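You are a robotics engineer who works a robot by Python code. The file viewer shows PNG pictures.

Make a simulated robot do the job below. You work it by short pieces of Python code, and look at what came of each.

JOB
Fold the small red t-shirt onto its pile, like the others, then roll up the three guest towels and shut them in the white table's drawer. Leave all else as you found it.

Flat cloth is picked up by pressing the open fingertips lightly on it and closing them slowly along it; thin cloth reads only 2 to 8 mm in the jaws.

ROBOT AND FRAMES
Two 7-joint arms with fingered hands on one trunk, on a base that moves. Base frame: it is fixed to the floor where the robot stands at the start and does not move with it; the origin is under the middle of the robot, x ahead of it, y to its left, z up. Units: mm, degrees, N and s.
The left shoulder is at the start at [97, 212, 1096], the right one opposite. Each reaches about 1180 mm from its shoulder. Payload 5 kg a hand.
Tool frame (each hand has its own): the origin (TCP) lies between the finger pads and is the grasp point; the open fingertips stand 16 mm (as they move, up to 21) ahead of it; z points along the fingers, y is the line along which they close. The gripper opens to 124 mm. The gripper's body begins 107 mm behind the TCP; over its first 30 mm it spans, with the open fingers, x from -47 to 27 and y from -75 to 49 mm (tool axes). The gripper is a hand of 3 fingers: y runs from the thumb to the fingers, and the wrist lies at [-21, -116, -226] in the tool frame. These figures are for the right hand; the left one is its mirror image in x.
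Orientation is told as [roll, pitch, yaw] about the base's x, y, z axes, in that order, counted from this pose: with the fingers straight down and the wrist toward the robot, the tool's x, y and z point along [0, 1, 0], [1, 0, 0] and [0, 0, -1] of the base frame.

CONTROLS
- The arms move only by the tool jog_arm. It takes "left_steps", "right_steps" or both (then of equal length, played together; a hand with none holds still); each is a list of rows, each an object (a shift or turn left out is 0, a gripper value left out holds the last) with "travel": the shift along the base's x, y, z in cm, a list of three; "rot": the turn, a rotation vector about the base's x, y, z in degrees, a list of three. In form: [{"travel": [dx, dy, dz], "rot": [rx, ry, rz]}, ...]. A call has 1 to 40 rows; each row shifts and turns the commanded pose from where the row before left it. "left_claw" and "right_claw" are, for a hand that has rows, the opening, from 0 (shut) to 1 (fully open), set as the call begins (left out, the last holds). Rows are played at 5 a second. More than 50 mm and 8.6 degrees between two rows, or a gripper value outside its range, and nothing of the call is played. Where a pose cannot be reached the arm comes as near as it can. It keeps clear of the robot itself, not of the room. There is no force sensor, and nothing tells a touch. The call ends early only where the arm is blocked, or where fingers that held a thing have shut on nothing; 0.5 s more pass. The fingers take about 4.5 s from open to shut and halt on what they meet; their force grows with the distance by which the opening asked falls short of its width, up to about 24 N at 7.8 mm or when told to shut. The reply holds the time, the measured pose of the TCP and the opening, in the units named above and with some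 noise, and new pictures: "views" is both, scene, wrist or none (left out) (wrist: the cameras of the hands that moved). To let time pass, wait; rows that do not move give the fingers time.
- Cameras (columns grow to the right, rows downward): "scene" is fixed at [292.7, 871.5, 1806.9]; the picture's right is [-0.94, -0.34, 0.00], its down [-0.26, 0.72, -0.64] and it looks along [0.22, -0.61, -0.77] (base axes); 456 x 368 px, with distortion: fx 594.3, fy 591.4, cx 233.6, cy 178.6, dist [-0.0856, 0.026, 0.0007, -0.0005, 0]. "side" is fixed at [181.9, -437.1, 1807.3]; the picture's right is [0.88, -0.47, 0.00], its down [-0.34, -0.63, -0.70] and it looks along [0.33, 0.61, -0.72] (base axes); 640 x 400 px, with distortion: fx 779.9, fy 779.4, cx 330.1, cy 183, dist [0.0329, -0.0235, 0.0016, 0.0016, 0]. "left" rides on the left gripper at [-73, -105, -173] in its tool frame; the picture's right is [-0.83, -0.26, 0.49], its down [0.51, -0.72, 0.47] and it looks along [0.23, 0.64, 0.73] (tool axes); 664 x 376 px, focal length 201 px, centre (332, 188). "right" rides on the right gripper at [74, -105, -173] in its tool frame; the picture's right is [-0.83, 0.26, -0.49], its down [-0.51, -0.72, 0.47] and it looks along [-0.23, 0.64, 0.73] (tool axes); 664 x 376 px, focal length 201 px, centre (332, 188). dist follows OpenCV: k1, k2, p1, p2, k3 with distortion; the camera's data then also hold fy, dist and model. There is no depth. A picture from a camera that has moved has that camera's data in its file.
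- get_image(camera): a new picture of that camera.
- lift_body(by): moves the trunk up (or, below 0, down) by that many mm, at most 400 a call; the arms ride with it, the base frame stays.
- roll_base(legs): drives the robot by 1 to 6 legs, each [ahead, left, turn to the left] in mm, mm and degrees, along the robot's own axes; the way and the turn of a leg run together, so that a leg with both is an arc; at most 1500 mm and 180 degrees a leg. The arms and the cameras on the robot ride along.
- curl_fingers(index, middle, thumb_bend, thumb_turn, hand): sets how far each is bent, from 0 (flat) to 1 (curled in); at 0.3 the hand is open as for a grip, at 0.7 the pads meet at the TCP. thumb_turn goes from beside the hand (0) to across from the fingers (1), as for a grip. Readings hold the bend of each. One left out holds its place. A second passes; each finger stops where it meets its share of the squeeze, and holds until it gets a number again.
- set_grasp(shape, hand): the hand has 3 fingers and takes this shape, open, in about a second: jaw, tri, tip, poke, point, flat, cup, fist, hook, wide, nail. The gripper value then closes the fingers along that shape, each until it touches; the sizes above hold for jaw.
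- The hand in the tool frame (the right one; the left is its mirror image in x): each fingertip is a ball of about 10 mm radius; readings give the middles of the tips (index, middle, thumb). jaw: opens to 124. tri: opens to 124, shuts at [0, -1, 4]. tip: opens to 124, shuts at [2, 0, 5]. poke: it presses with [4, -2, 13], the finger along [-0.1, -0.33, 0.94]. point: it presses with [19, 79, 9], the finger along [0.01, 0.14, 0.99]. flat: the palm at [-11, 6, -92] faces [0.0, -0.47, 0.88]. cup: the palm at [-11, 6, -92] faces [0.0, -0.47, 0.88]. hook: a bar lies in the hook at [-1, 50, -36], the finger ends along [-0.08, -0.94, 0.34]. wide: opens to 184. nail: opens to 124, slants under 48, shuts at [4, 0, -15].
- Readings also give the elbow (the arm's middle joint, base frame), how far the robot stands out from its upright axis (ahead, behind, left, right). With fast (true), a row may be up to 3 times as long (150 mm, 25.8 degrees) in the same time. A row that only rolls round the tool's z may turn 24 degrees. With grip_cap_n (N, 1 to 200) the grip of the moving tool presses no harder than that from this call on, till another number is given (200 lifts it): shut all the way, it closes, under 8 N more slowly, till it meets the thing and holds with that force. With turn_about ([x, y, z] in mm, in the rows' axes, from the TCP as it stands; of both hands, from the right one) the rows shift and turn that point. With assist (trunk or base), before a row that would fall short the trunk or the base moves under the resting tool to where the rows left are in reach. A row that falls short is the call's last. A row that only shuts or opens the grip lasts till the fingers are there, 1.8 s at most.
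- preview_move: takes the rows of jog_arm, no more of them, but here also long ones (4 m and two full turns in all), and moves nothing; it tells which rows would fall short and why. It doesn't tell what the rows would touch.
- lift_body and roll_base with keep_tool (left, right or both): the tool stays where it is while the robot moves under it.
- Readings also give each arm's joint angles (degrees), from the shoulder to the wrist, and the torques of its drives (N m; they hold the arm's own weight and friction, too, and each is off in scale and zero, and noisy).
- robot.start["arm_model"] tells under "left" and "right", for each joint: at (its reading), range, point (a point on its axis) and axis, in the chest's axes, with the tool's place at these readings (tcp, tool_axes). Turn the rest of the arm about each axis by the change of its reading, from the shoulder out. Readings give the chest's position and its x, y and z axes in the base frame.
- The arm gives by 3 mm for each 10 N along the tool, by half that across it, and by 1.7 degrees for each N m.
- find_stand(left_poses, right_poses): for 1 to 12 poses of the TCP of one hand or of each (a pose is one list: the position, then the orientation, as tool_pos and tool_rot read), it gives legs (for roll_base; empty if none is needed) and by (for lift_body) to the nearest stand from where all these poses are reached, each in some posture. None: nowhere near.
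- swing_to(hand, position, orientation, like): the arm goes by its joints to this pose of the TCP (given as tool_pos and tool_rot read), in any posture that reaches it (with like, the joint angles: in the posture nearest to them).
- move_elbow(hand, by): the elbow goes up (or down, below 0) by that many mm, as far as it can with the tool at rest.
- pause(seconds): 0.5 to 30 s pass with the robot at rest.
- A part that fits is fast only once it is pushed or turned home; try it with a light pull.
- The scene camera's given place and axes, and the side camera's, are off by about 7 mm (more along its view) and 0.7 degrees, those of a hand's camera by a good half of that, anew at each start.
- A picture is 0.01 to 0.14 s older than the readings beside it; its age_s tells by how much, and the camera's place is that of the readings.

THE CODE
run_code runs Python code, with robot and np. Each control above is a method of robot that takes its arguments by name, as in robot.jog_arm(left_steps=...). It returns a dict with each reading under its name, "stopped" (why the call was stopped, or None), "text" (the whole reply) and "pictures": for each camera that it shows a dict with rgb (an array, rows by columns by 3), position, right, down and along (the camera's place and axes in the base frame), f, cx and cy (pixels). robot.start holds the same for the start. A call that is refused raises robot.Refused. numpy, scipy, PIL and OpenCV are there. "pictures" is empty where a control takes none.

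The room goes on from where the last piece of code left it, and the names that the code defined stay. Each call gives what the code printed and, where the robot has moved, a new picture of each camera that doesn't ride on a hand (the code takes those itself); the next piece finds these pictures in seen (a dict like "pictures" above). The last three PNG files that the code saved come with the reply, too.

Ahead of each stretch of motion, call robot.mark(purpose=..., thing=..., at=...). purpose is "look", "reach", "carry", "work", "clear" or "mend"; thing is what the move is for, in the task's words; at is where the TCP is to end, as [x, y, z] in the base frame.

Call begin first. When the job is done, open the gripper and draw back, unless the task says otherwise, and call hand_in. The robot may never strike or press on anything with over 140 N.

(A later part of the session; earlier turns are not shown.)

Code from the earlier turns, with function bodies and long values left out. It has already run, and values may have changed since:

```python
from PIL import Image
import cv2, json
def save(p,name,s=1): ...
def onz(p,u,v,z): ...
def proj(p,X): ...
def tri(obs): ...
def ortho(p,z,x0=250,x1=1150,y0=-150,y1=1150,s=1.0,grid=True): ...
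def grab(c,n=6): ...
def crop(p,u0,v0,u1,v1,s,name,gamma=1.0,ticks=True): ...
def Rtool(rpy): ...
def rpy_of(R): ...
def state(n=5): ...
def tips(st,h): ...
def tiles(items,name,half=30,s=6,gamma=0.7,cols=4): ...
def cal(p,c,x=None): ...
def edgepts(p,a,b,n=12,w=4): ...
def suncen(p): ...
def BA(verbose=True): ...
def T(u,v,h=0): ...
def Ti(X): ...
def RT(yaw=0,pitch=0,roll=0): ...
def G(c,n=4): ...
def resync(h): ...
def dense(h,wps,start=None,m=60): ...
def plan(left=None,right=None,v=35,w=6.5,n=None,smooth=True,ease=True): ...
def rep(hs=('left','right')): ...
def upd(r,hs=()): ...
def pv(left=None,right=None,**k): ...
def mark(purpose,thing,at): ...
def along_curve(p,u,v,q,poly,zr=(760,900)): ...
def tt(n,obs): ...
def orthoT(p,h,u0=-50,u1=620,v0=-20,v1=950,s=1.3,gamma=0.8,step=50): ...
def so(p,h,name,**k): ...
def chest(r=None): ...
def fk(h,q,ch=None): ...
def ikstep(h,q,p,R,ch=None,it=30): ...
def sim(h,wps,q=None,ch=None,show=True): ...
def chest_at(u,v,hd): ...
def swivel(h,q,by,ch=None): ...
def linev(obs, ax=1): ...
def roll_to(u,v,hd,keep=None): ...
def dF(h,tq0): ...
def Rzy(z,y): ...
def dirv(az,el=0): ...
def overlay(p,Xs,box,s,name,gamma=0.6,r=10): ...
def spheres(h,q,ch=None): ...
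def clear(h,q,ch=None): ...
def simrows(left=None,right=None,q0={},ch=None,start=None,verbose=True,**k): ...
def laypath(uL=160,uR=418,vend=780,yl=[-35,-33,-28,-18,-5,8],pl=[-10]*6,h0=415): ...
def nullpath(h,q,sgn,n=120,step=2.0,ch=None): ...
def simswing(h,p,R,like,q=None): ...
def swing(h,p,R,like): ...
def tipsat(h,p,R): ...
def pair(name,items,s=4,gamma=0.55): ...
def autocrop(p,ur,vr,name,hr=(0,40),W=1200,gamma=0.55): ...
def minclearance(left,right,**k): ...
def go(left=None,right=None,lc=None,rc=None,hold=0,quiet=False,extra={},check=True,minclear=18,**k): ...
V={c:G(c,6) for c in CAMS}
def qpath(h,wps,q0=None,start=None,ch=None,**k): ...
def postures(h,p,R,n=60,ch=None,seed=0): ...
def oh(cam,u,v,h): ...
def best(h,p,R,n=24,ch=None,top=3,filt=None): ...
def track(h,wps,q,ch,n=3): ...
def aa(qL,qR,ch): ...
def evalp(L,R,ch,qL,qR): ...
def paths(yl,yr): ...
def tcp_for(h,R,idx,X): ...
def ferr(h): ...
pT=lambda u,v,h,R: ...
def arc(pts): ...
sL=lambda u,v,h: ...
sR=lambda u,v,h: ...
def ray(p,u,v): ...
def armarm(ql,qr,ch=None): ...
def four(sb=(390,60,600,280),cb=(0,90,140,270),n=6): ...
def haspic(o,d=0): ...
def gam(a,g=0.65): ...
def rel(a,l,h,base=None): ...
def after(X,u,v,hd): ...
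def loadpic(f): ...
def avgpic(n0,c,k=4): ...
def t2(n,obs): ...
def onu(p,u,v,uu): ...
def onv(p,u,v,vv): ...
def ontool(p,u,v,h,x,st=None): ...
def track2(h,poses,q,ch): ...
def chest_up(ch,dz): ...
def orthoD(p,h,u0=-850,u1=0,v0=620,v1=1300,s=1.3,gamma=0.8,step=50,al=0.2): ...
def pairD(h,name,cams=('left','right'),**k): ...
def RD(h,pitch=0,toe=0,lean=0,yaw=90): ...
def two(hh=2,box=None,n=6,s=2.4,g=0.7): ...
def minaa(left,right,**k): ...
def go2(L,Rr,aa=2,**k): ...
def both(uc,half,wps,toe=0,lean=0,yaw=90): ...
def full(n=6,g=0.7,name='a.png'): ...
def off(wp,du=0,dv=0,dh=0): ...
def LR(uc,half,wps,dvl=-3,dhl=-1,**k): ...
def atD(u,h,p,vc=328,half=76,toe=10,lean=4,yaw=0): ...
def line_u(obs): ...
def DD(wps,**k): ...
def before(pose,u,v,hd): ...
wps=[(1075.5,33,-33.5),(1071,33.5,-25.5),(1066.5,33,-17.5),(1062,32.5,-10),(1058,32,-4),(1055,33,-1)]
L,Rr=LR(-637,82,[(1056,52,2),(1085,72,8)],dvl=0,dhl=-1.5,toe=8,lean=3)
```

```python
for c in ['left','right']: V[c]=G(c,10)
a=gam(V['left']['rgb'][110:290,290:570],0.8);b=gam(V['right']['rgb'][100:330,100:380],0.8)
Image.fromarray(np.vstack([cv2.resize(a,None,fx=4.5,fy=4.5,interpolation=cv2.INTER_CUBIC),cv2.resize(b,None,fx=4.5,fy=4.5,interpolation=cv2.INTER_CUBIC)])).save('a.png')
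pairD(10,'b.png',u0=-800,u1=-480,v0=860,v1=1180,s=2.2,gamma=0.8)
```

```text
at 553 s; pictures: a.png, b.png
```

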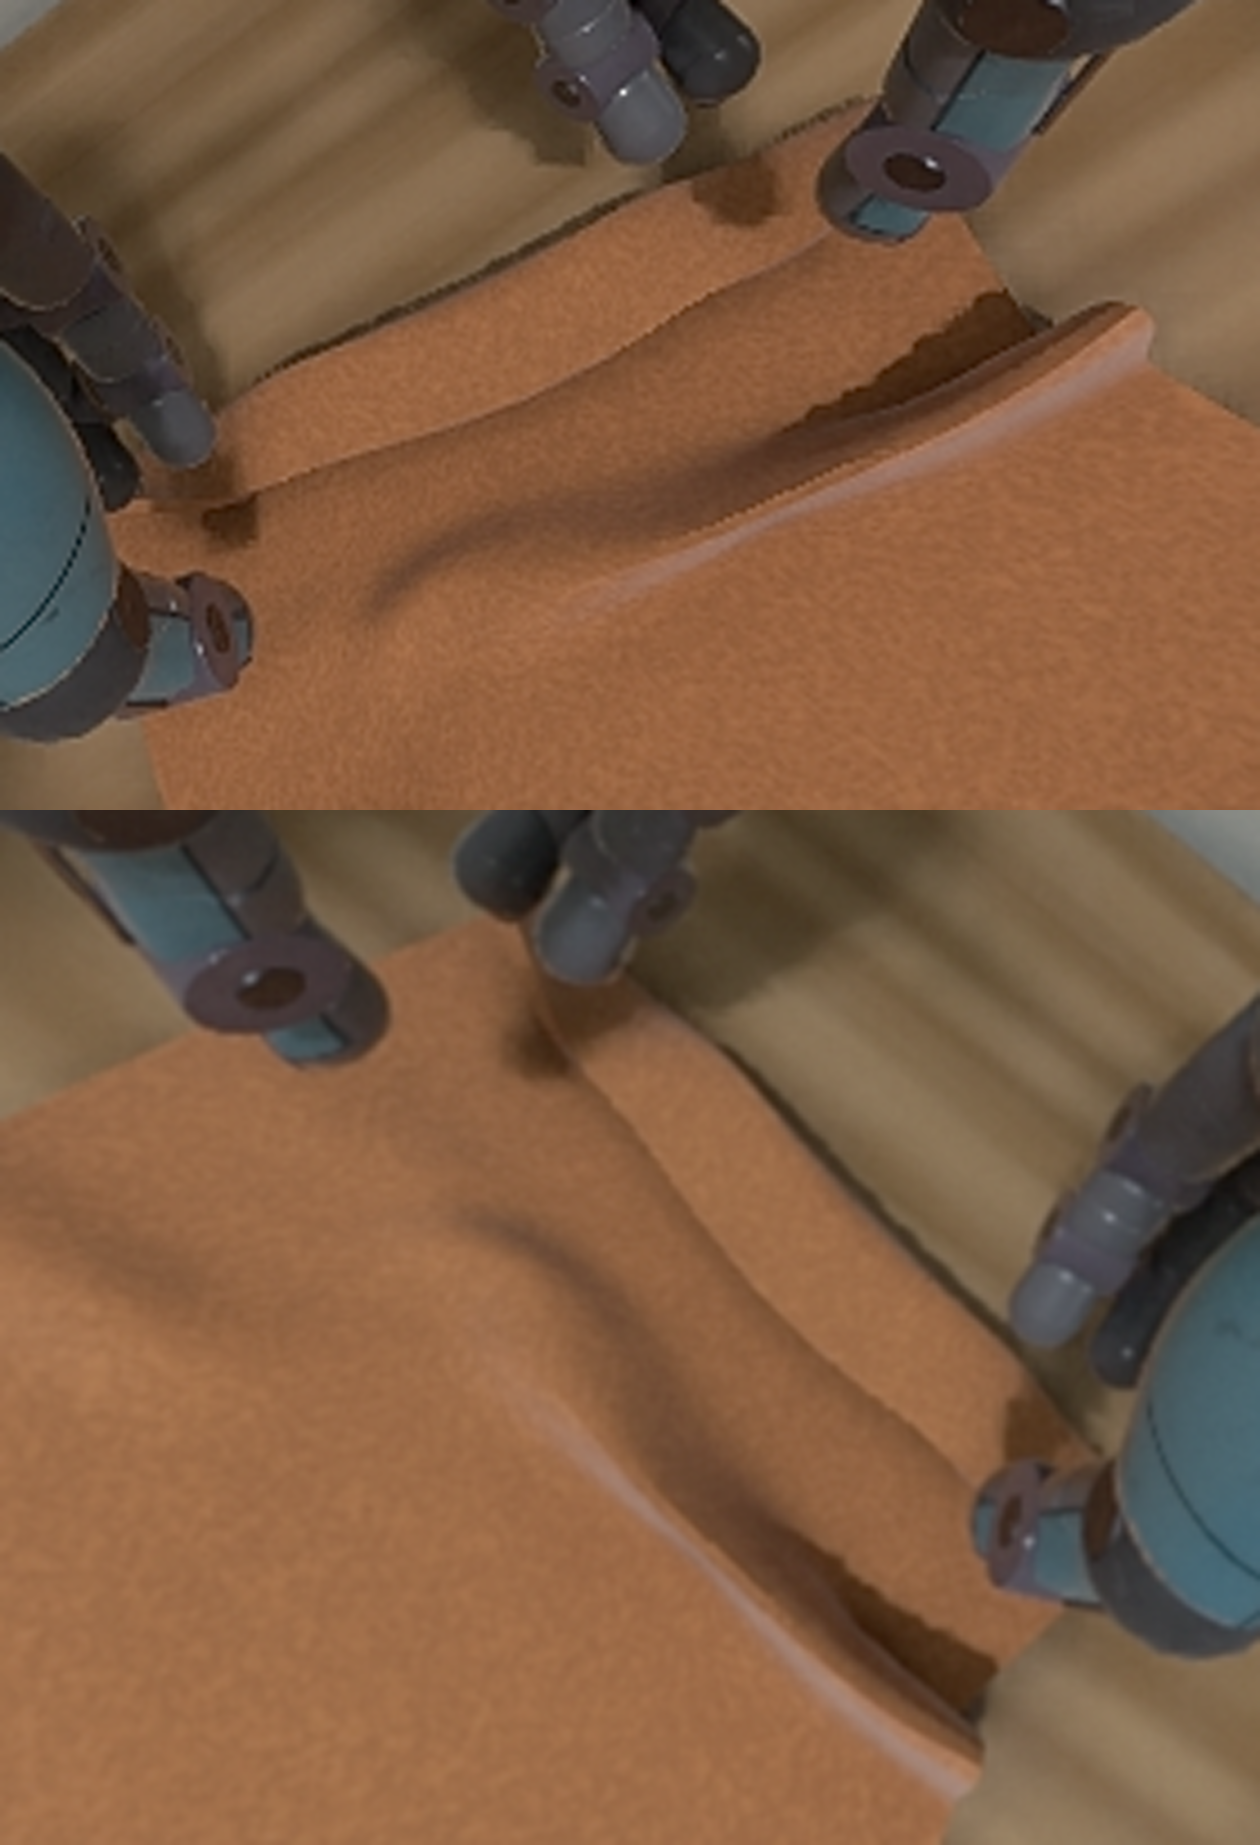

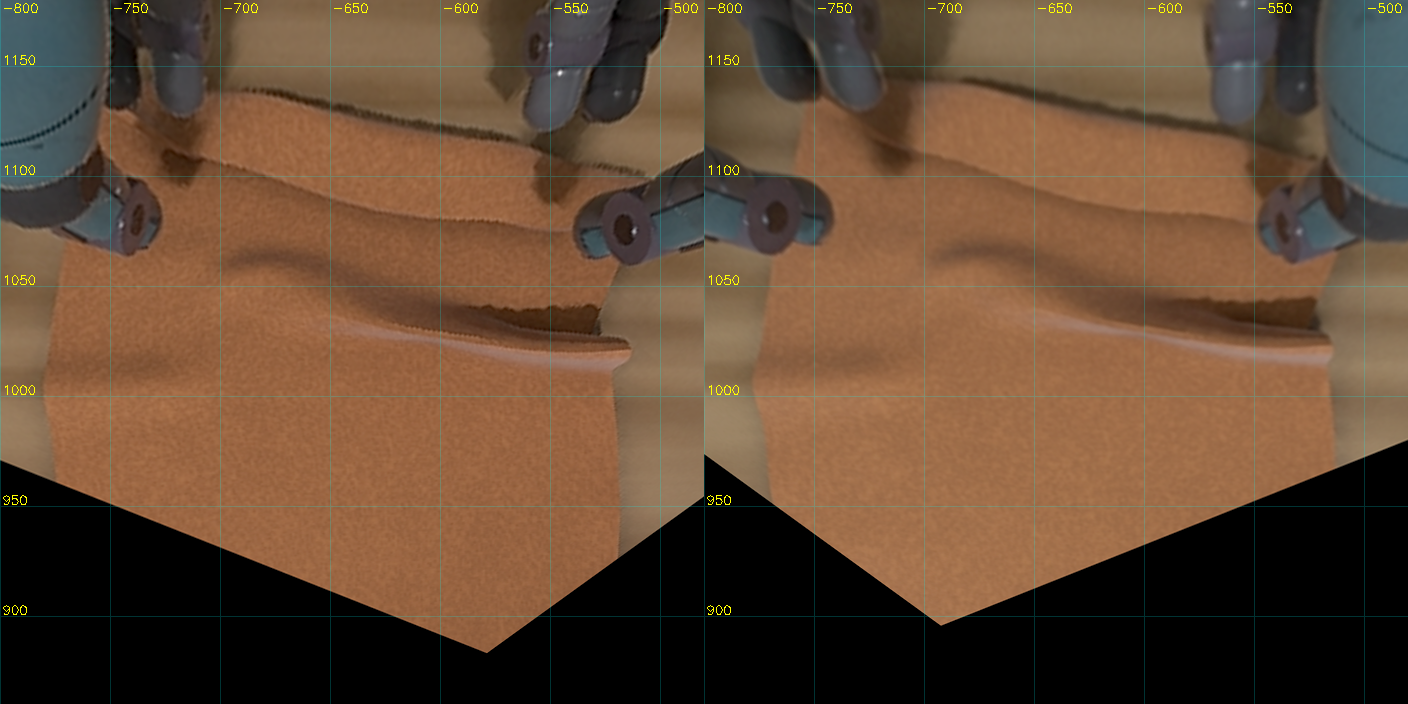

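```python
L,Rr=LR(-628,79,[(1118,62,7),(1120.5,40,5),(1120.5,21.5,5)],dvl=0,dhl=-1.5,toe=9,lean=3.5,yaw=82)
mark('mend','orange guest towel',Rr[-1][0])
go2(L,Rr,aa=-10,v=16)
two(14,(-800,-470,980,1200),s=2.0)
```

```text
t 555.3 rows 7 clear (70, 'hand', 'desk', 'left', 6)
left T [-708.1 1130.3   20.5] base [-398.1  902.9  796.5] rot [-3.8, 4.9, 84.8] err [-1.6 -1.5  0.5] 0.3 w 31.6 
   tips [[-9.6, 24.8, 5.3], [14.8, 25.4, 5.4], [0.2, -25.3, 3.0]] tip h [13.7 12.  19.7] 
   q [76.1, 21.9, -68.0, 55.3, 54.6, -49.7, 20.0] tq [40.74, 1.18, 17.61, 8.64, 0.13, 1.17, 0.13] elb [-568.1, 394.0, 1111.9]
right T [-552.  1110.1   23.5] base [-241.1  915.1  799.5] rot [3.6, 5.1, 102.9] err [-2.3  0.1  2. ] 0.2 w 29.4 
   tips [[8.4, 25.2, 4.4], [-14.6, 24.0, 4.4], [-0.1, -25.2, 2.6]] tip h [17.4 16.1 23.1] 
   q [79.5, 19.4, -77.6, 59.4, 46.6, -52.7, 45.4] tq [62.67, 2.97, 16.08, 8.45, -0.29, 0.52, -0.23] elb [117.1, 520.9, 1127.0]
at 555 s; pictures: scene, side, a.png, b.png
```

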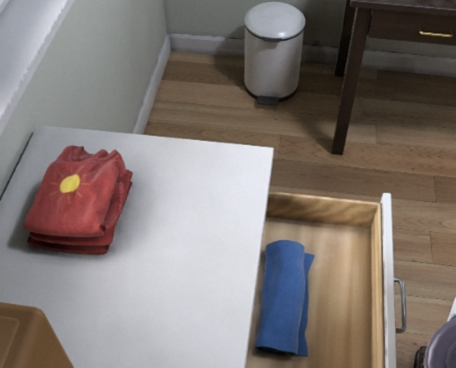

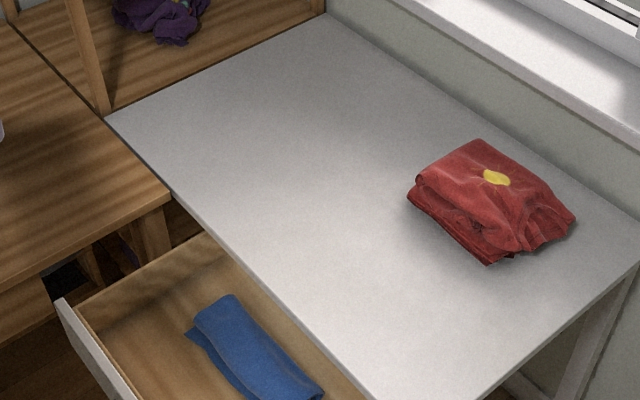

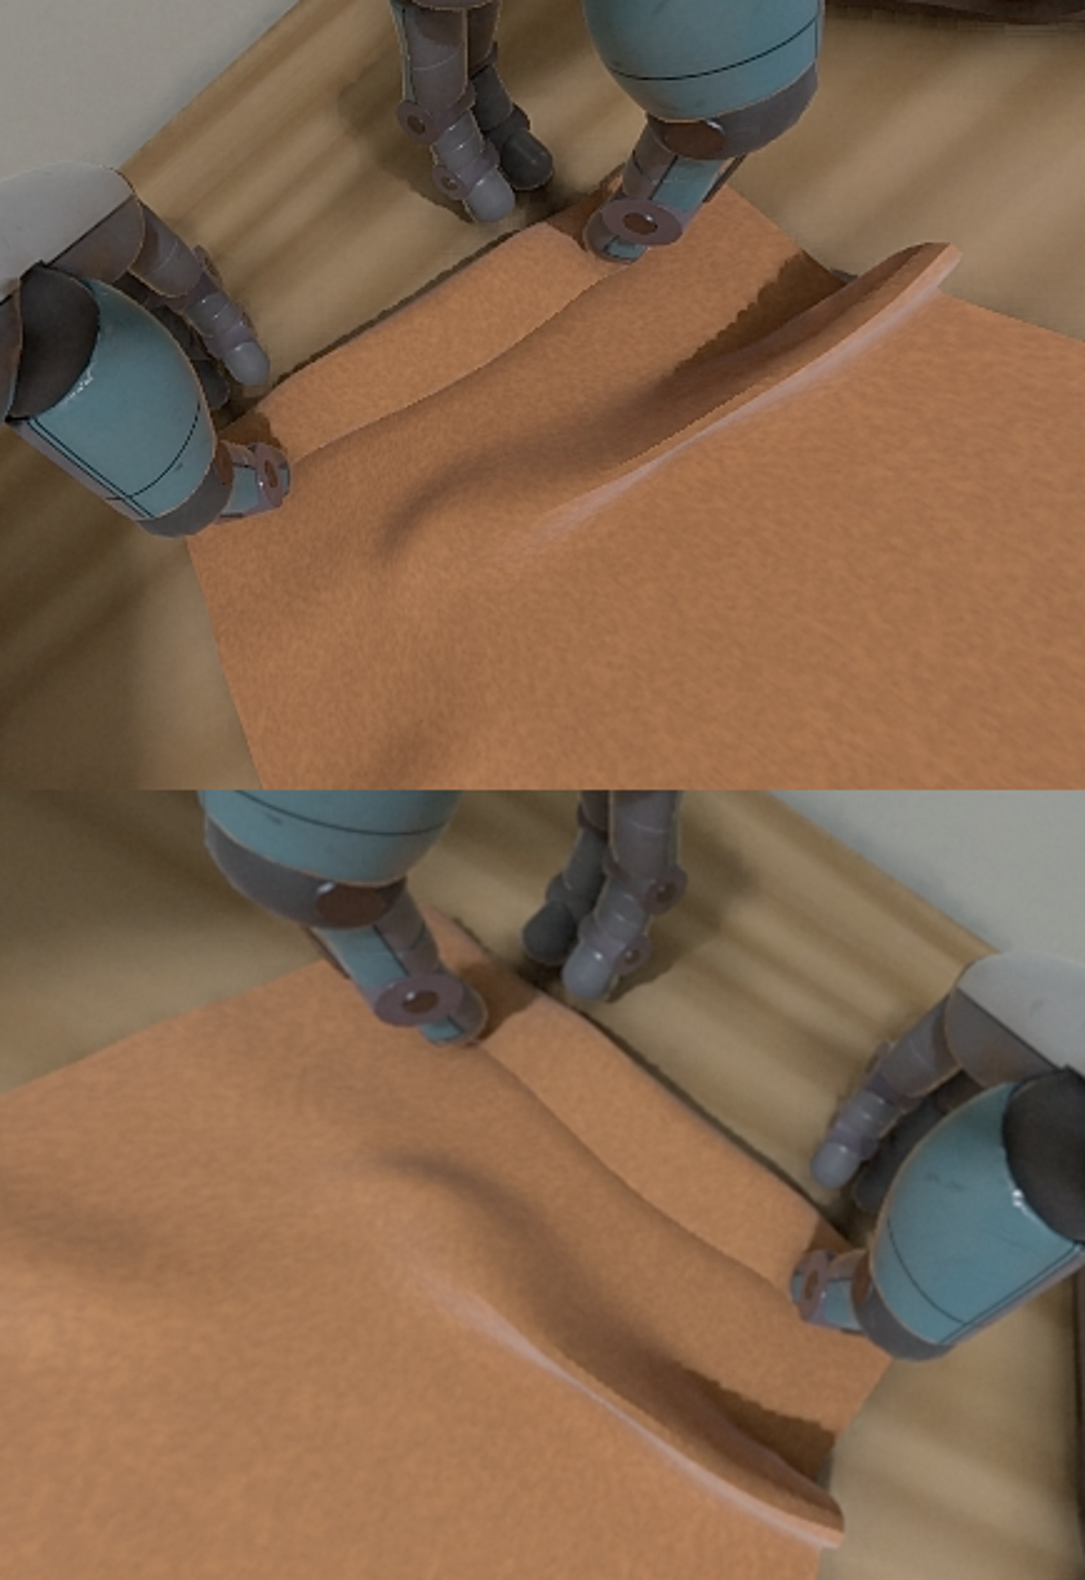

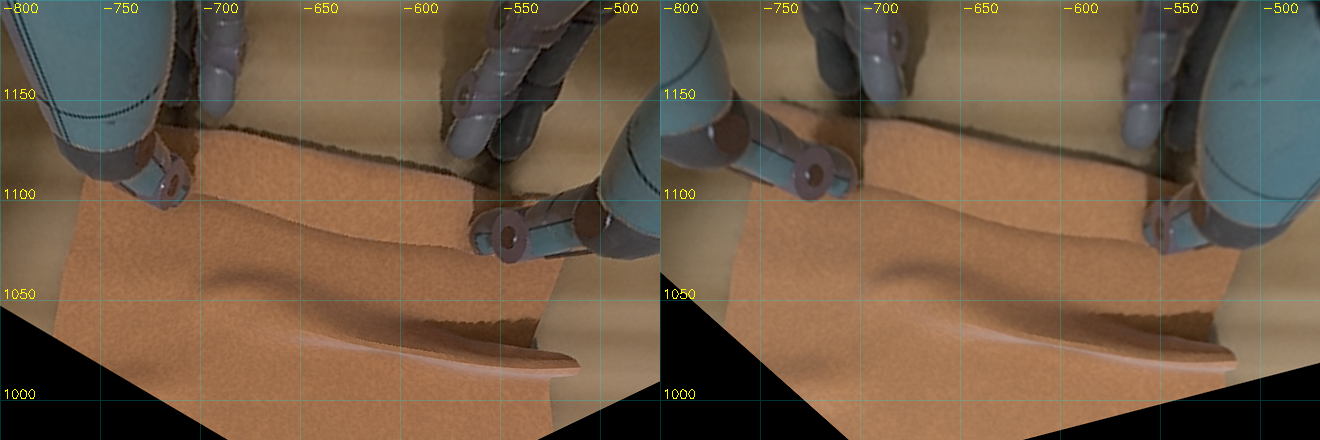

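```python
L,Rr=LR(-628,79,[(1120,21.5,3),(1119,22,1)],dvl=0,dhl=-4,toe=9,lean=3.5,yaw=82)
mark('mend','orange guest towel',Rr[-1][0])
go2(L,Rr,aa=-10,lc=0,rc=0,n=4,hold=2)
two(14,(-800,-470,980,1200),s=2.0)
```

```text
t 557.1 rows 6 clear (69, 'hand', 'desk', 'left', 0)
left T [-707.2 1129.    20.5] base [-396.9  901.8  796.5] rot [-3.7, 0.9, 84.9] err [-0.7 -1.1  2.5] 0.2 w 0.0 
   tips [[-9.1, 5.9, 5.0], [16.2, 4.6, 5.1], [0.1, -15.5, 4.1]] tip h [16.  14.3 16.6] 
   q [74.5, 23.7, -67.8, 59.1, 50.8, -46.4, 23.3] tq [37.2, 3.07, 15.84, 5.91, -0.22, 0.37, -0.01] elb [-580.0, 381.2, 1102.9]
right T [-552.2 1108.8   24.6] base [-241.1  913.8  800.6] rot [3.6, 1.1, 103.0] err [-2.6  0.3  2.6] 0.2 w 3.7 
   tips [[9.9, 3.3, 4.7], [-15.7, 4.8, 5.6], [-0.4, -23.0, 4.3]] tip h [20.5 17.9 20.7] 
   q [78.3, 21.1, -77.7, 63.2, 41.4, -50.6, 49.6] tq [58.37, 5.22, 16.13, 7.7, -0.31, 0.06, -0.44] elb [132.2, 515.0, 1121.1]
at 558 s; pictures: scene, side, a.png, b.png
```

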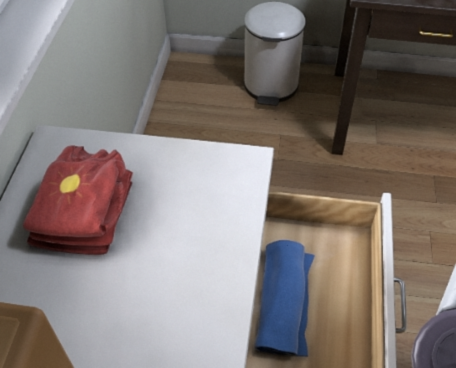

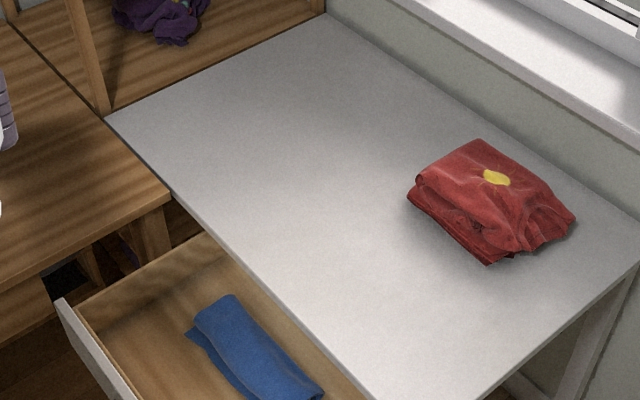

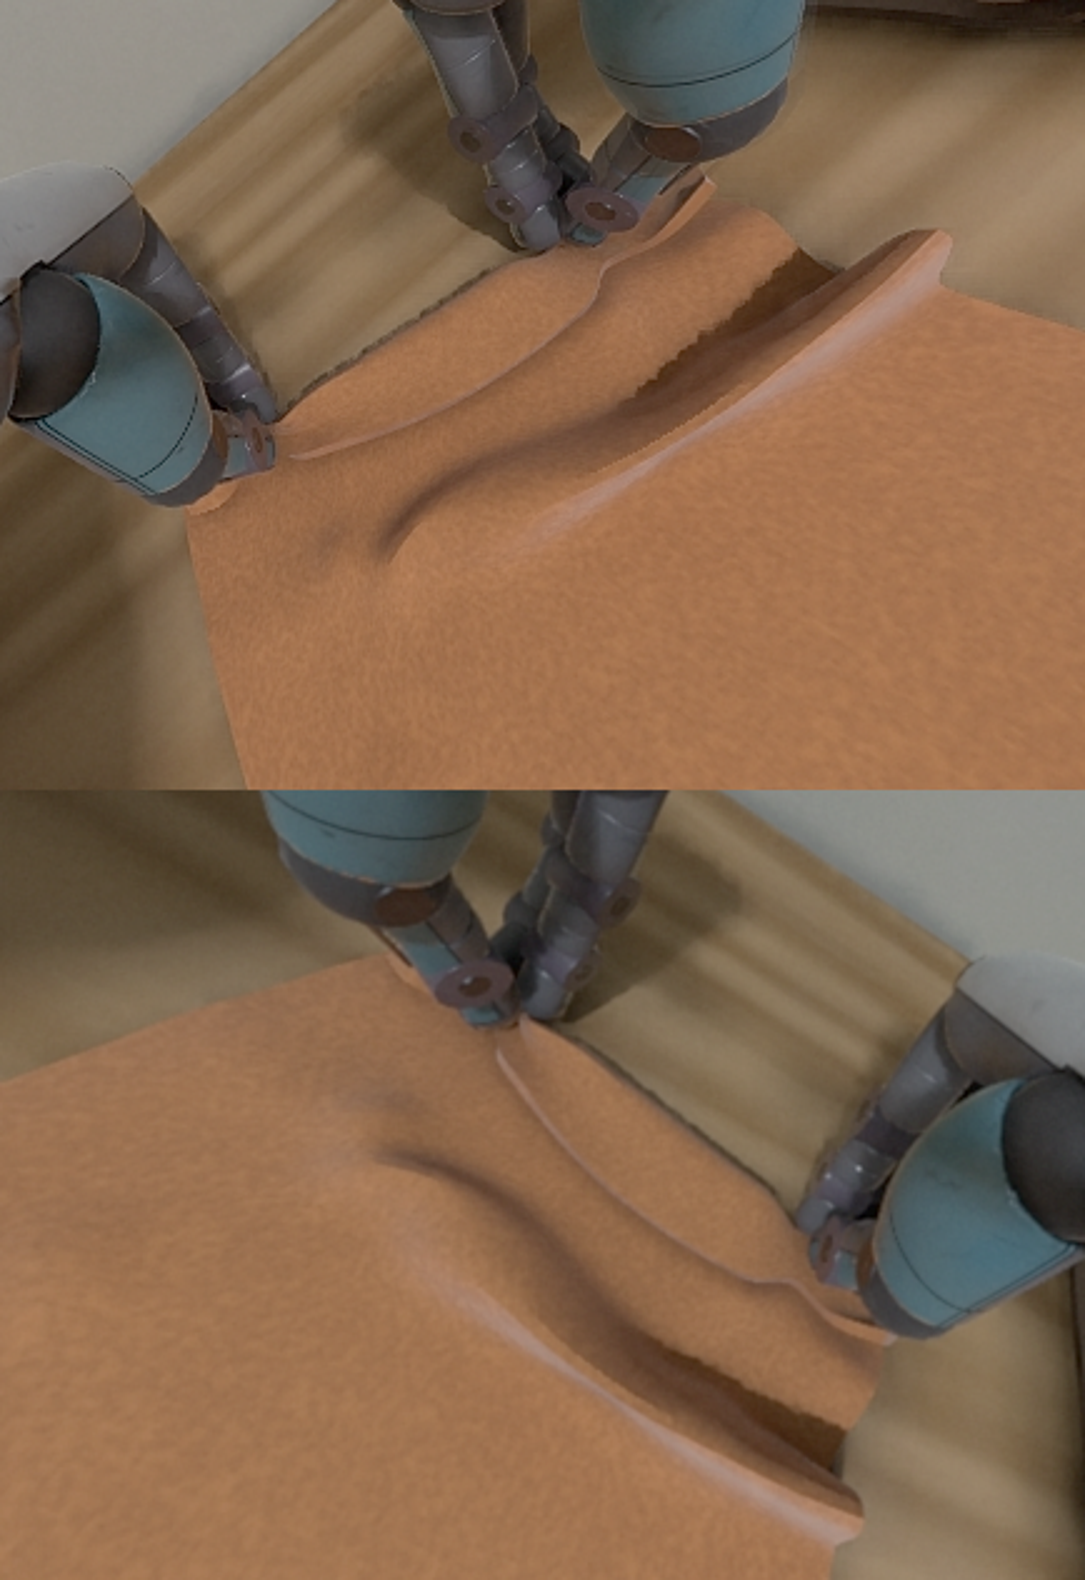

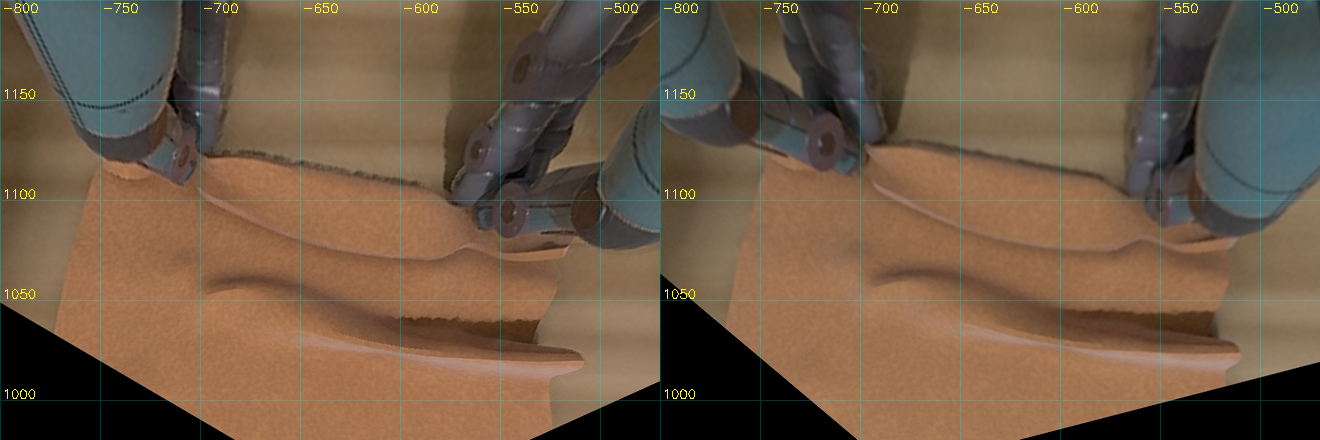

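```python
L=[(T(-708,1131,38),RD('left',0,9,3.5,83)),(T(-716,1150,54),RD('left',0,9,3.5,90))]
Rr=[(T(-550,1113,42),RD('right',0,9,3.5,83)),(T(-557,1150,58),RD('right',0,9,3.5,90))]
mark('mend','orange guest towel',Rr[-1][0])
go2(L,Rr,aa=-10,v=12)
two(10,(-800,-470,900,1220),s=2.0)
```

```text
t 559.8 rows 7 clear (76, 'hand', 'desk', 'left', 0)
left T [-718.2 1149.3   54.9] base [-411.8  919.4  830.9] rot [-3.8, -0.2, 92.7] err [-2.  -1.1  0.9] 0.4 w 0.0 
   tips [[-5.2, 3.2, 4.4], [14.4, 4.2, 5.7], [2.6, -12.9, 3.4]] tip h [50.9 48.3 51.3] 
   q [75.9, 24.0, -66.2, 60.6, 44.7, -50.2, 33.4] tq [41.47, 0.8, 18.83, 8.6, 0.01, 1.25, 0.06] elb [-583.8, 386.0, 1113.1]
right T [-559.7 1150.3   58.1] base [-256.9  952.9  834.1] rot [3.6, 0.1, 110.8] err [-2.7 -0.2  0.1] 0.1 w 3.1 
   tips [[8.9, 5.7, 3.3], [-15.8, 5.3, 5.0], [-1.5, -13.6, 1.9]] tip h [55.4 52.1 56.1] 
   q [82.1, 17.9, -77.3, 54.9, 51.6, -46.2, 33.7] tq [69.16, 3.47, 17.98, 9.4, -0.33, 1.16, -0.25] elb [103.1, 530.9, 1144.9]
at 560 s; pictures: scene, side, a.png, b.png
```

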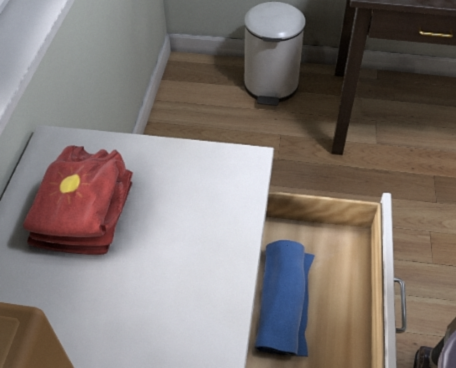

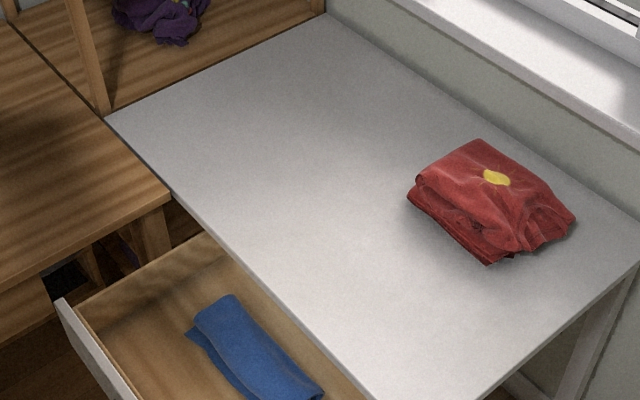

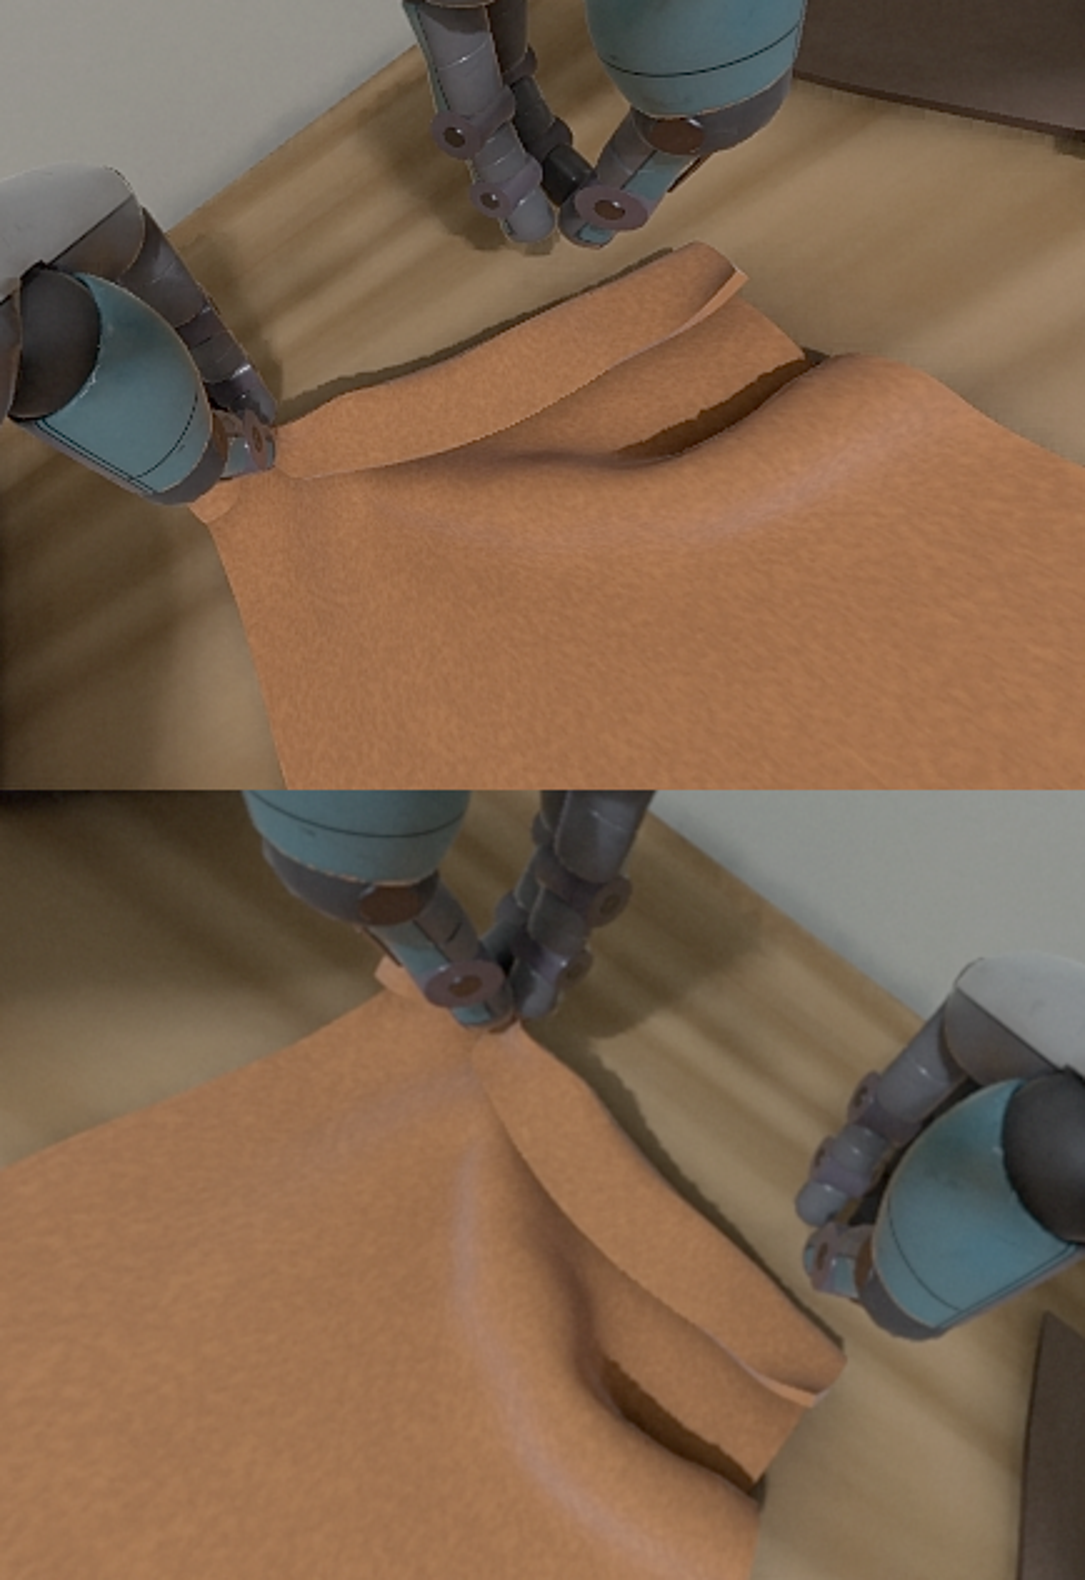

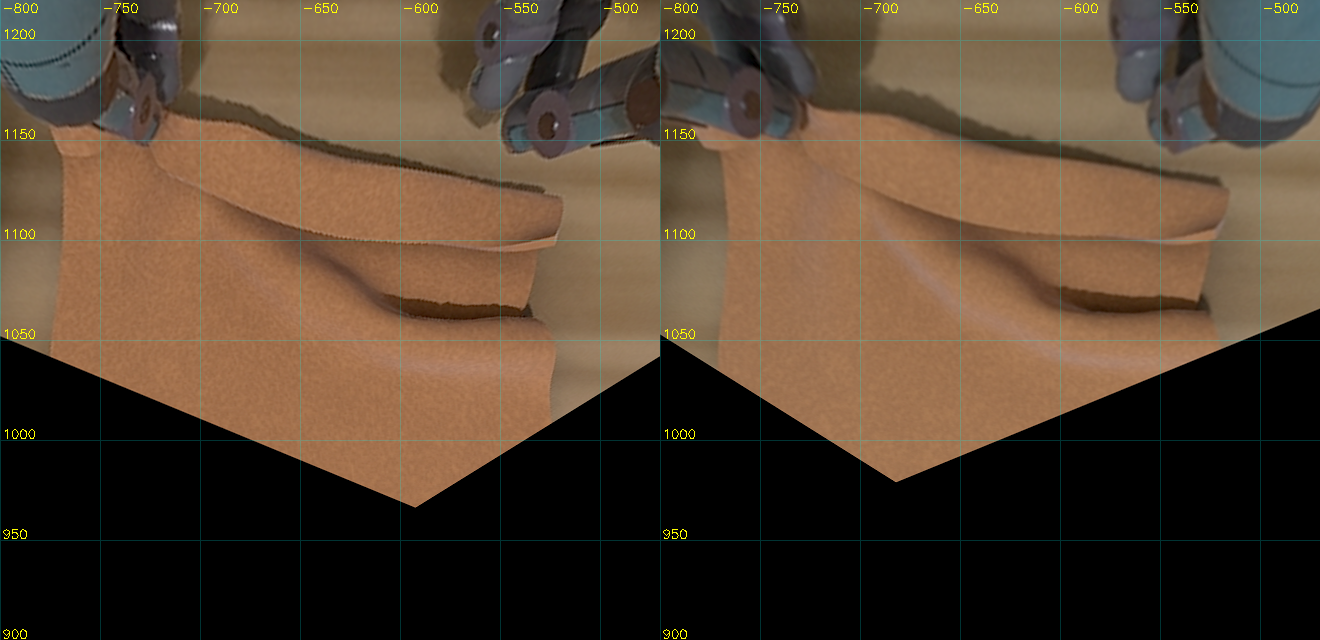

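```python
Rr=[(T(-557,1136,50),RD('right',1,9,3.5,86)),(T(-558,1129,36),RD('right',1,9,3.5,84)),(T(-558,1128.5,20.5),RD('right',0.5,9,3.5,84))]
mark('mend','orange guest towel',Rr[-1][0])
go2(None,Rr,aa=-10,rc=0.24,n=7)
two(12,(-800,-470,980,1220),s=2.0)
```

```text
t 561.8 rows 7 clear (73, 'hand', 'desk', 'right', 6)
right T [-559.3 1129.    23.9] base [-252.1  932.1  799.9] rot [3.7, 0.9, 104.9] err [-1.3  0.2  3.4] 0.5 w 31.3 
   tips [[9.3, 24.7, 4.9], [-16.2, 25.1, 5.5], [0.7, -25.6, 3.0]] tip h [19.2 17.  21.4] 
   q [79.9, 18.4, -78.9, 57.5, 44.9, -47.7, 45.2] tq [60.56, 2.54, 15.0, 5.88, -0.33, 0.48, -0.31] elb [109.2, 522.2, 1128.0]
at 562 s; pictures: scene, side, a.png, b.png
```

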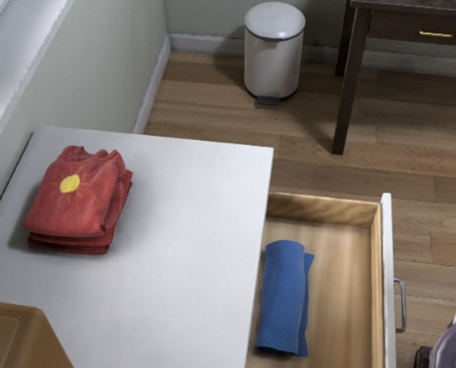

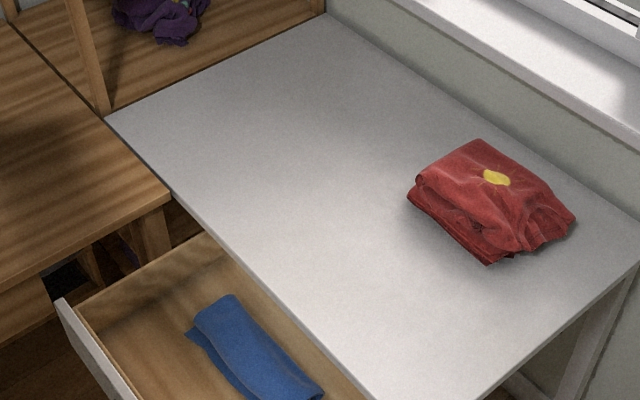

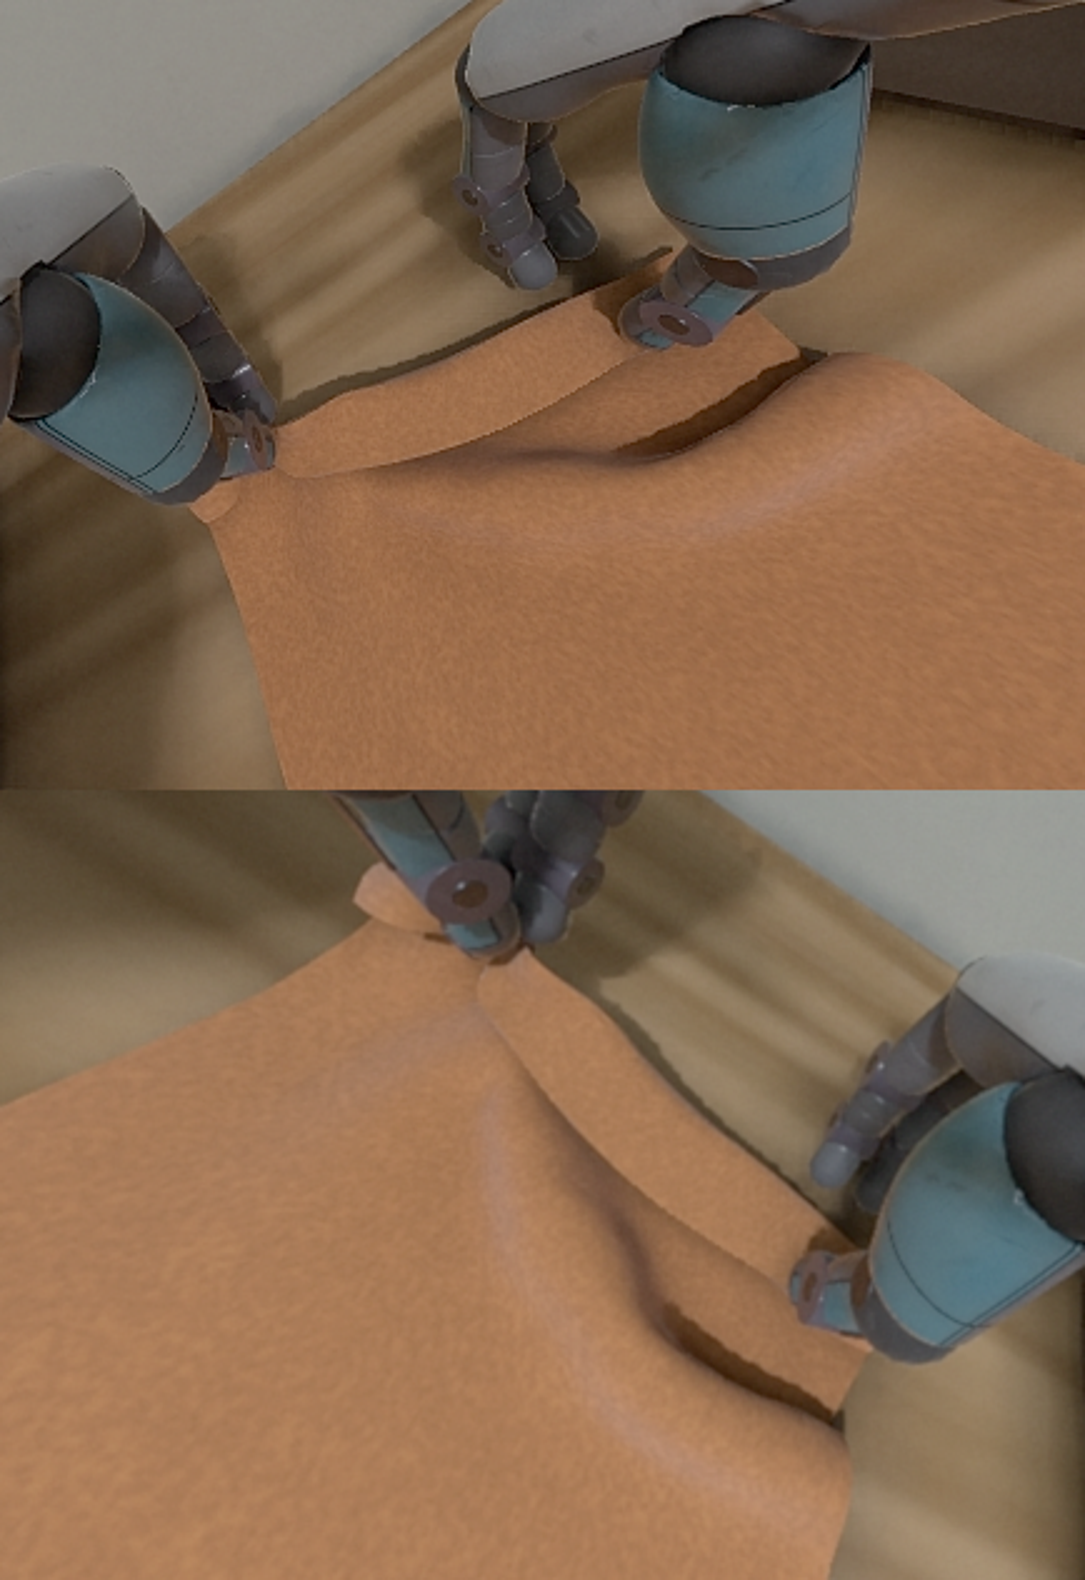

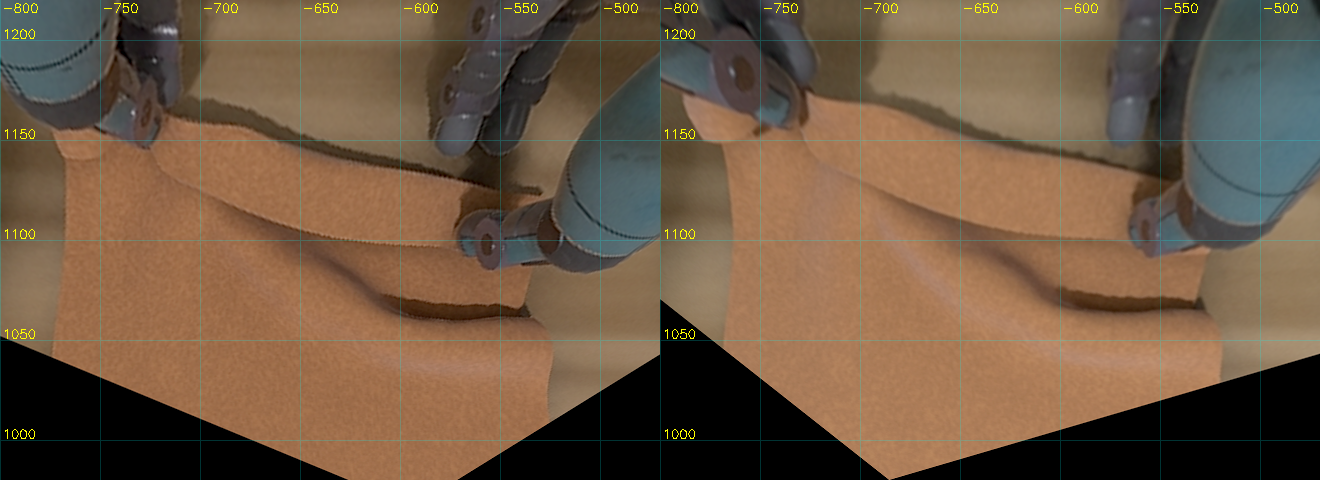

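```python
Rr=[(T(-558,1125,21),RD('right',-1,9,3.5,84))]
mark('mend','orange guest towel',Rr[-1][0])
go2(None,Rr,aa=-10,rc=0,n=5,hold=2)
two(12,(-800,-470,980,1220),s=2.0)
```

```text
t 563.7 rows 7 clear (73, 'hand', 'desk', 'right', 0)
right T [-559.9 1124.9   25.3] base [-251.9  928.   801.3] rot [3.6, -0.8, 104.8] err [-1.8 -0.5  4.3] 0.2 w 0.0 
   tips [[7.3, -1.5, 3.1], [-15.1, 0.9, 3.8], [0.6, -20.1, 4.1]] tip h [22.6 20.6 21. ] 
   q [79.4, 19.5, -78.9, 60.1, 41.9, -47.4, 48.0] tq [59.78, 4.24, 15.13, 6.61, -0.43, 0.44, -0.31] elb [119.1, 520.0, 1125.0]
at 564 s; pictures: scene, side, a.png, b.png
```

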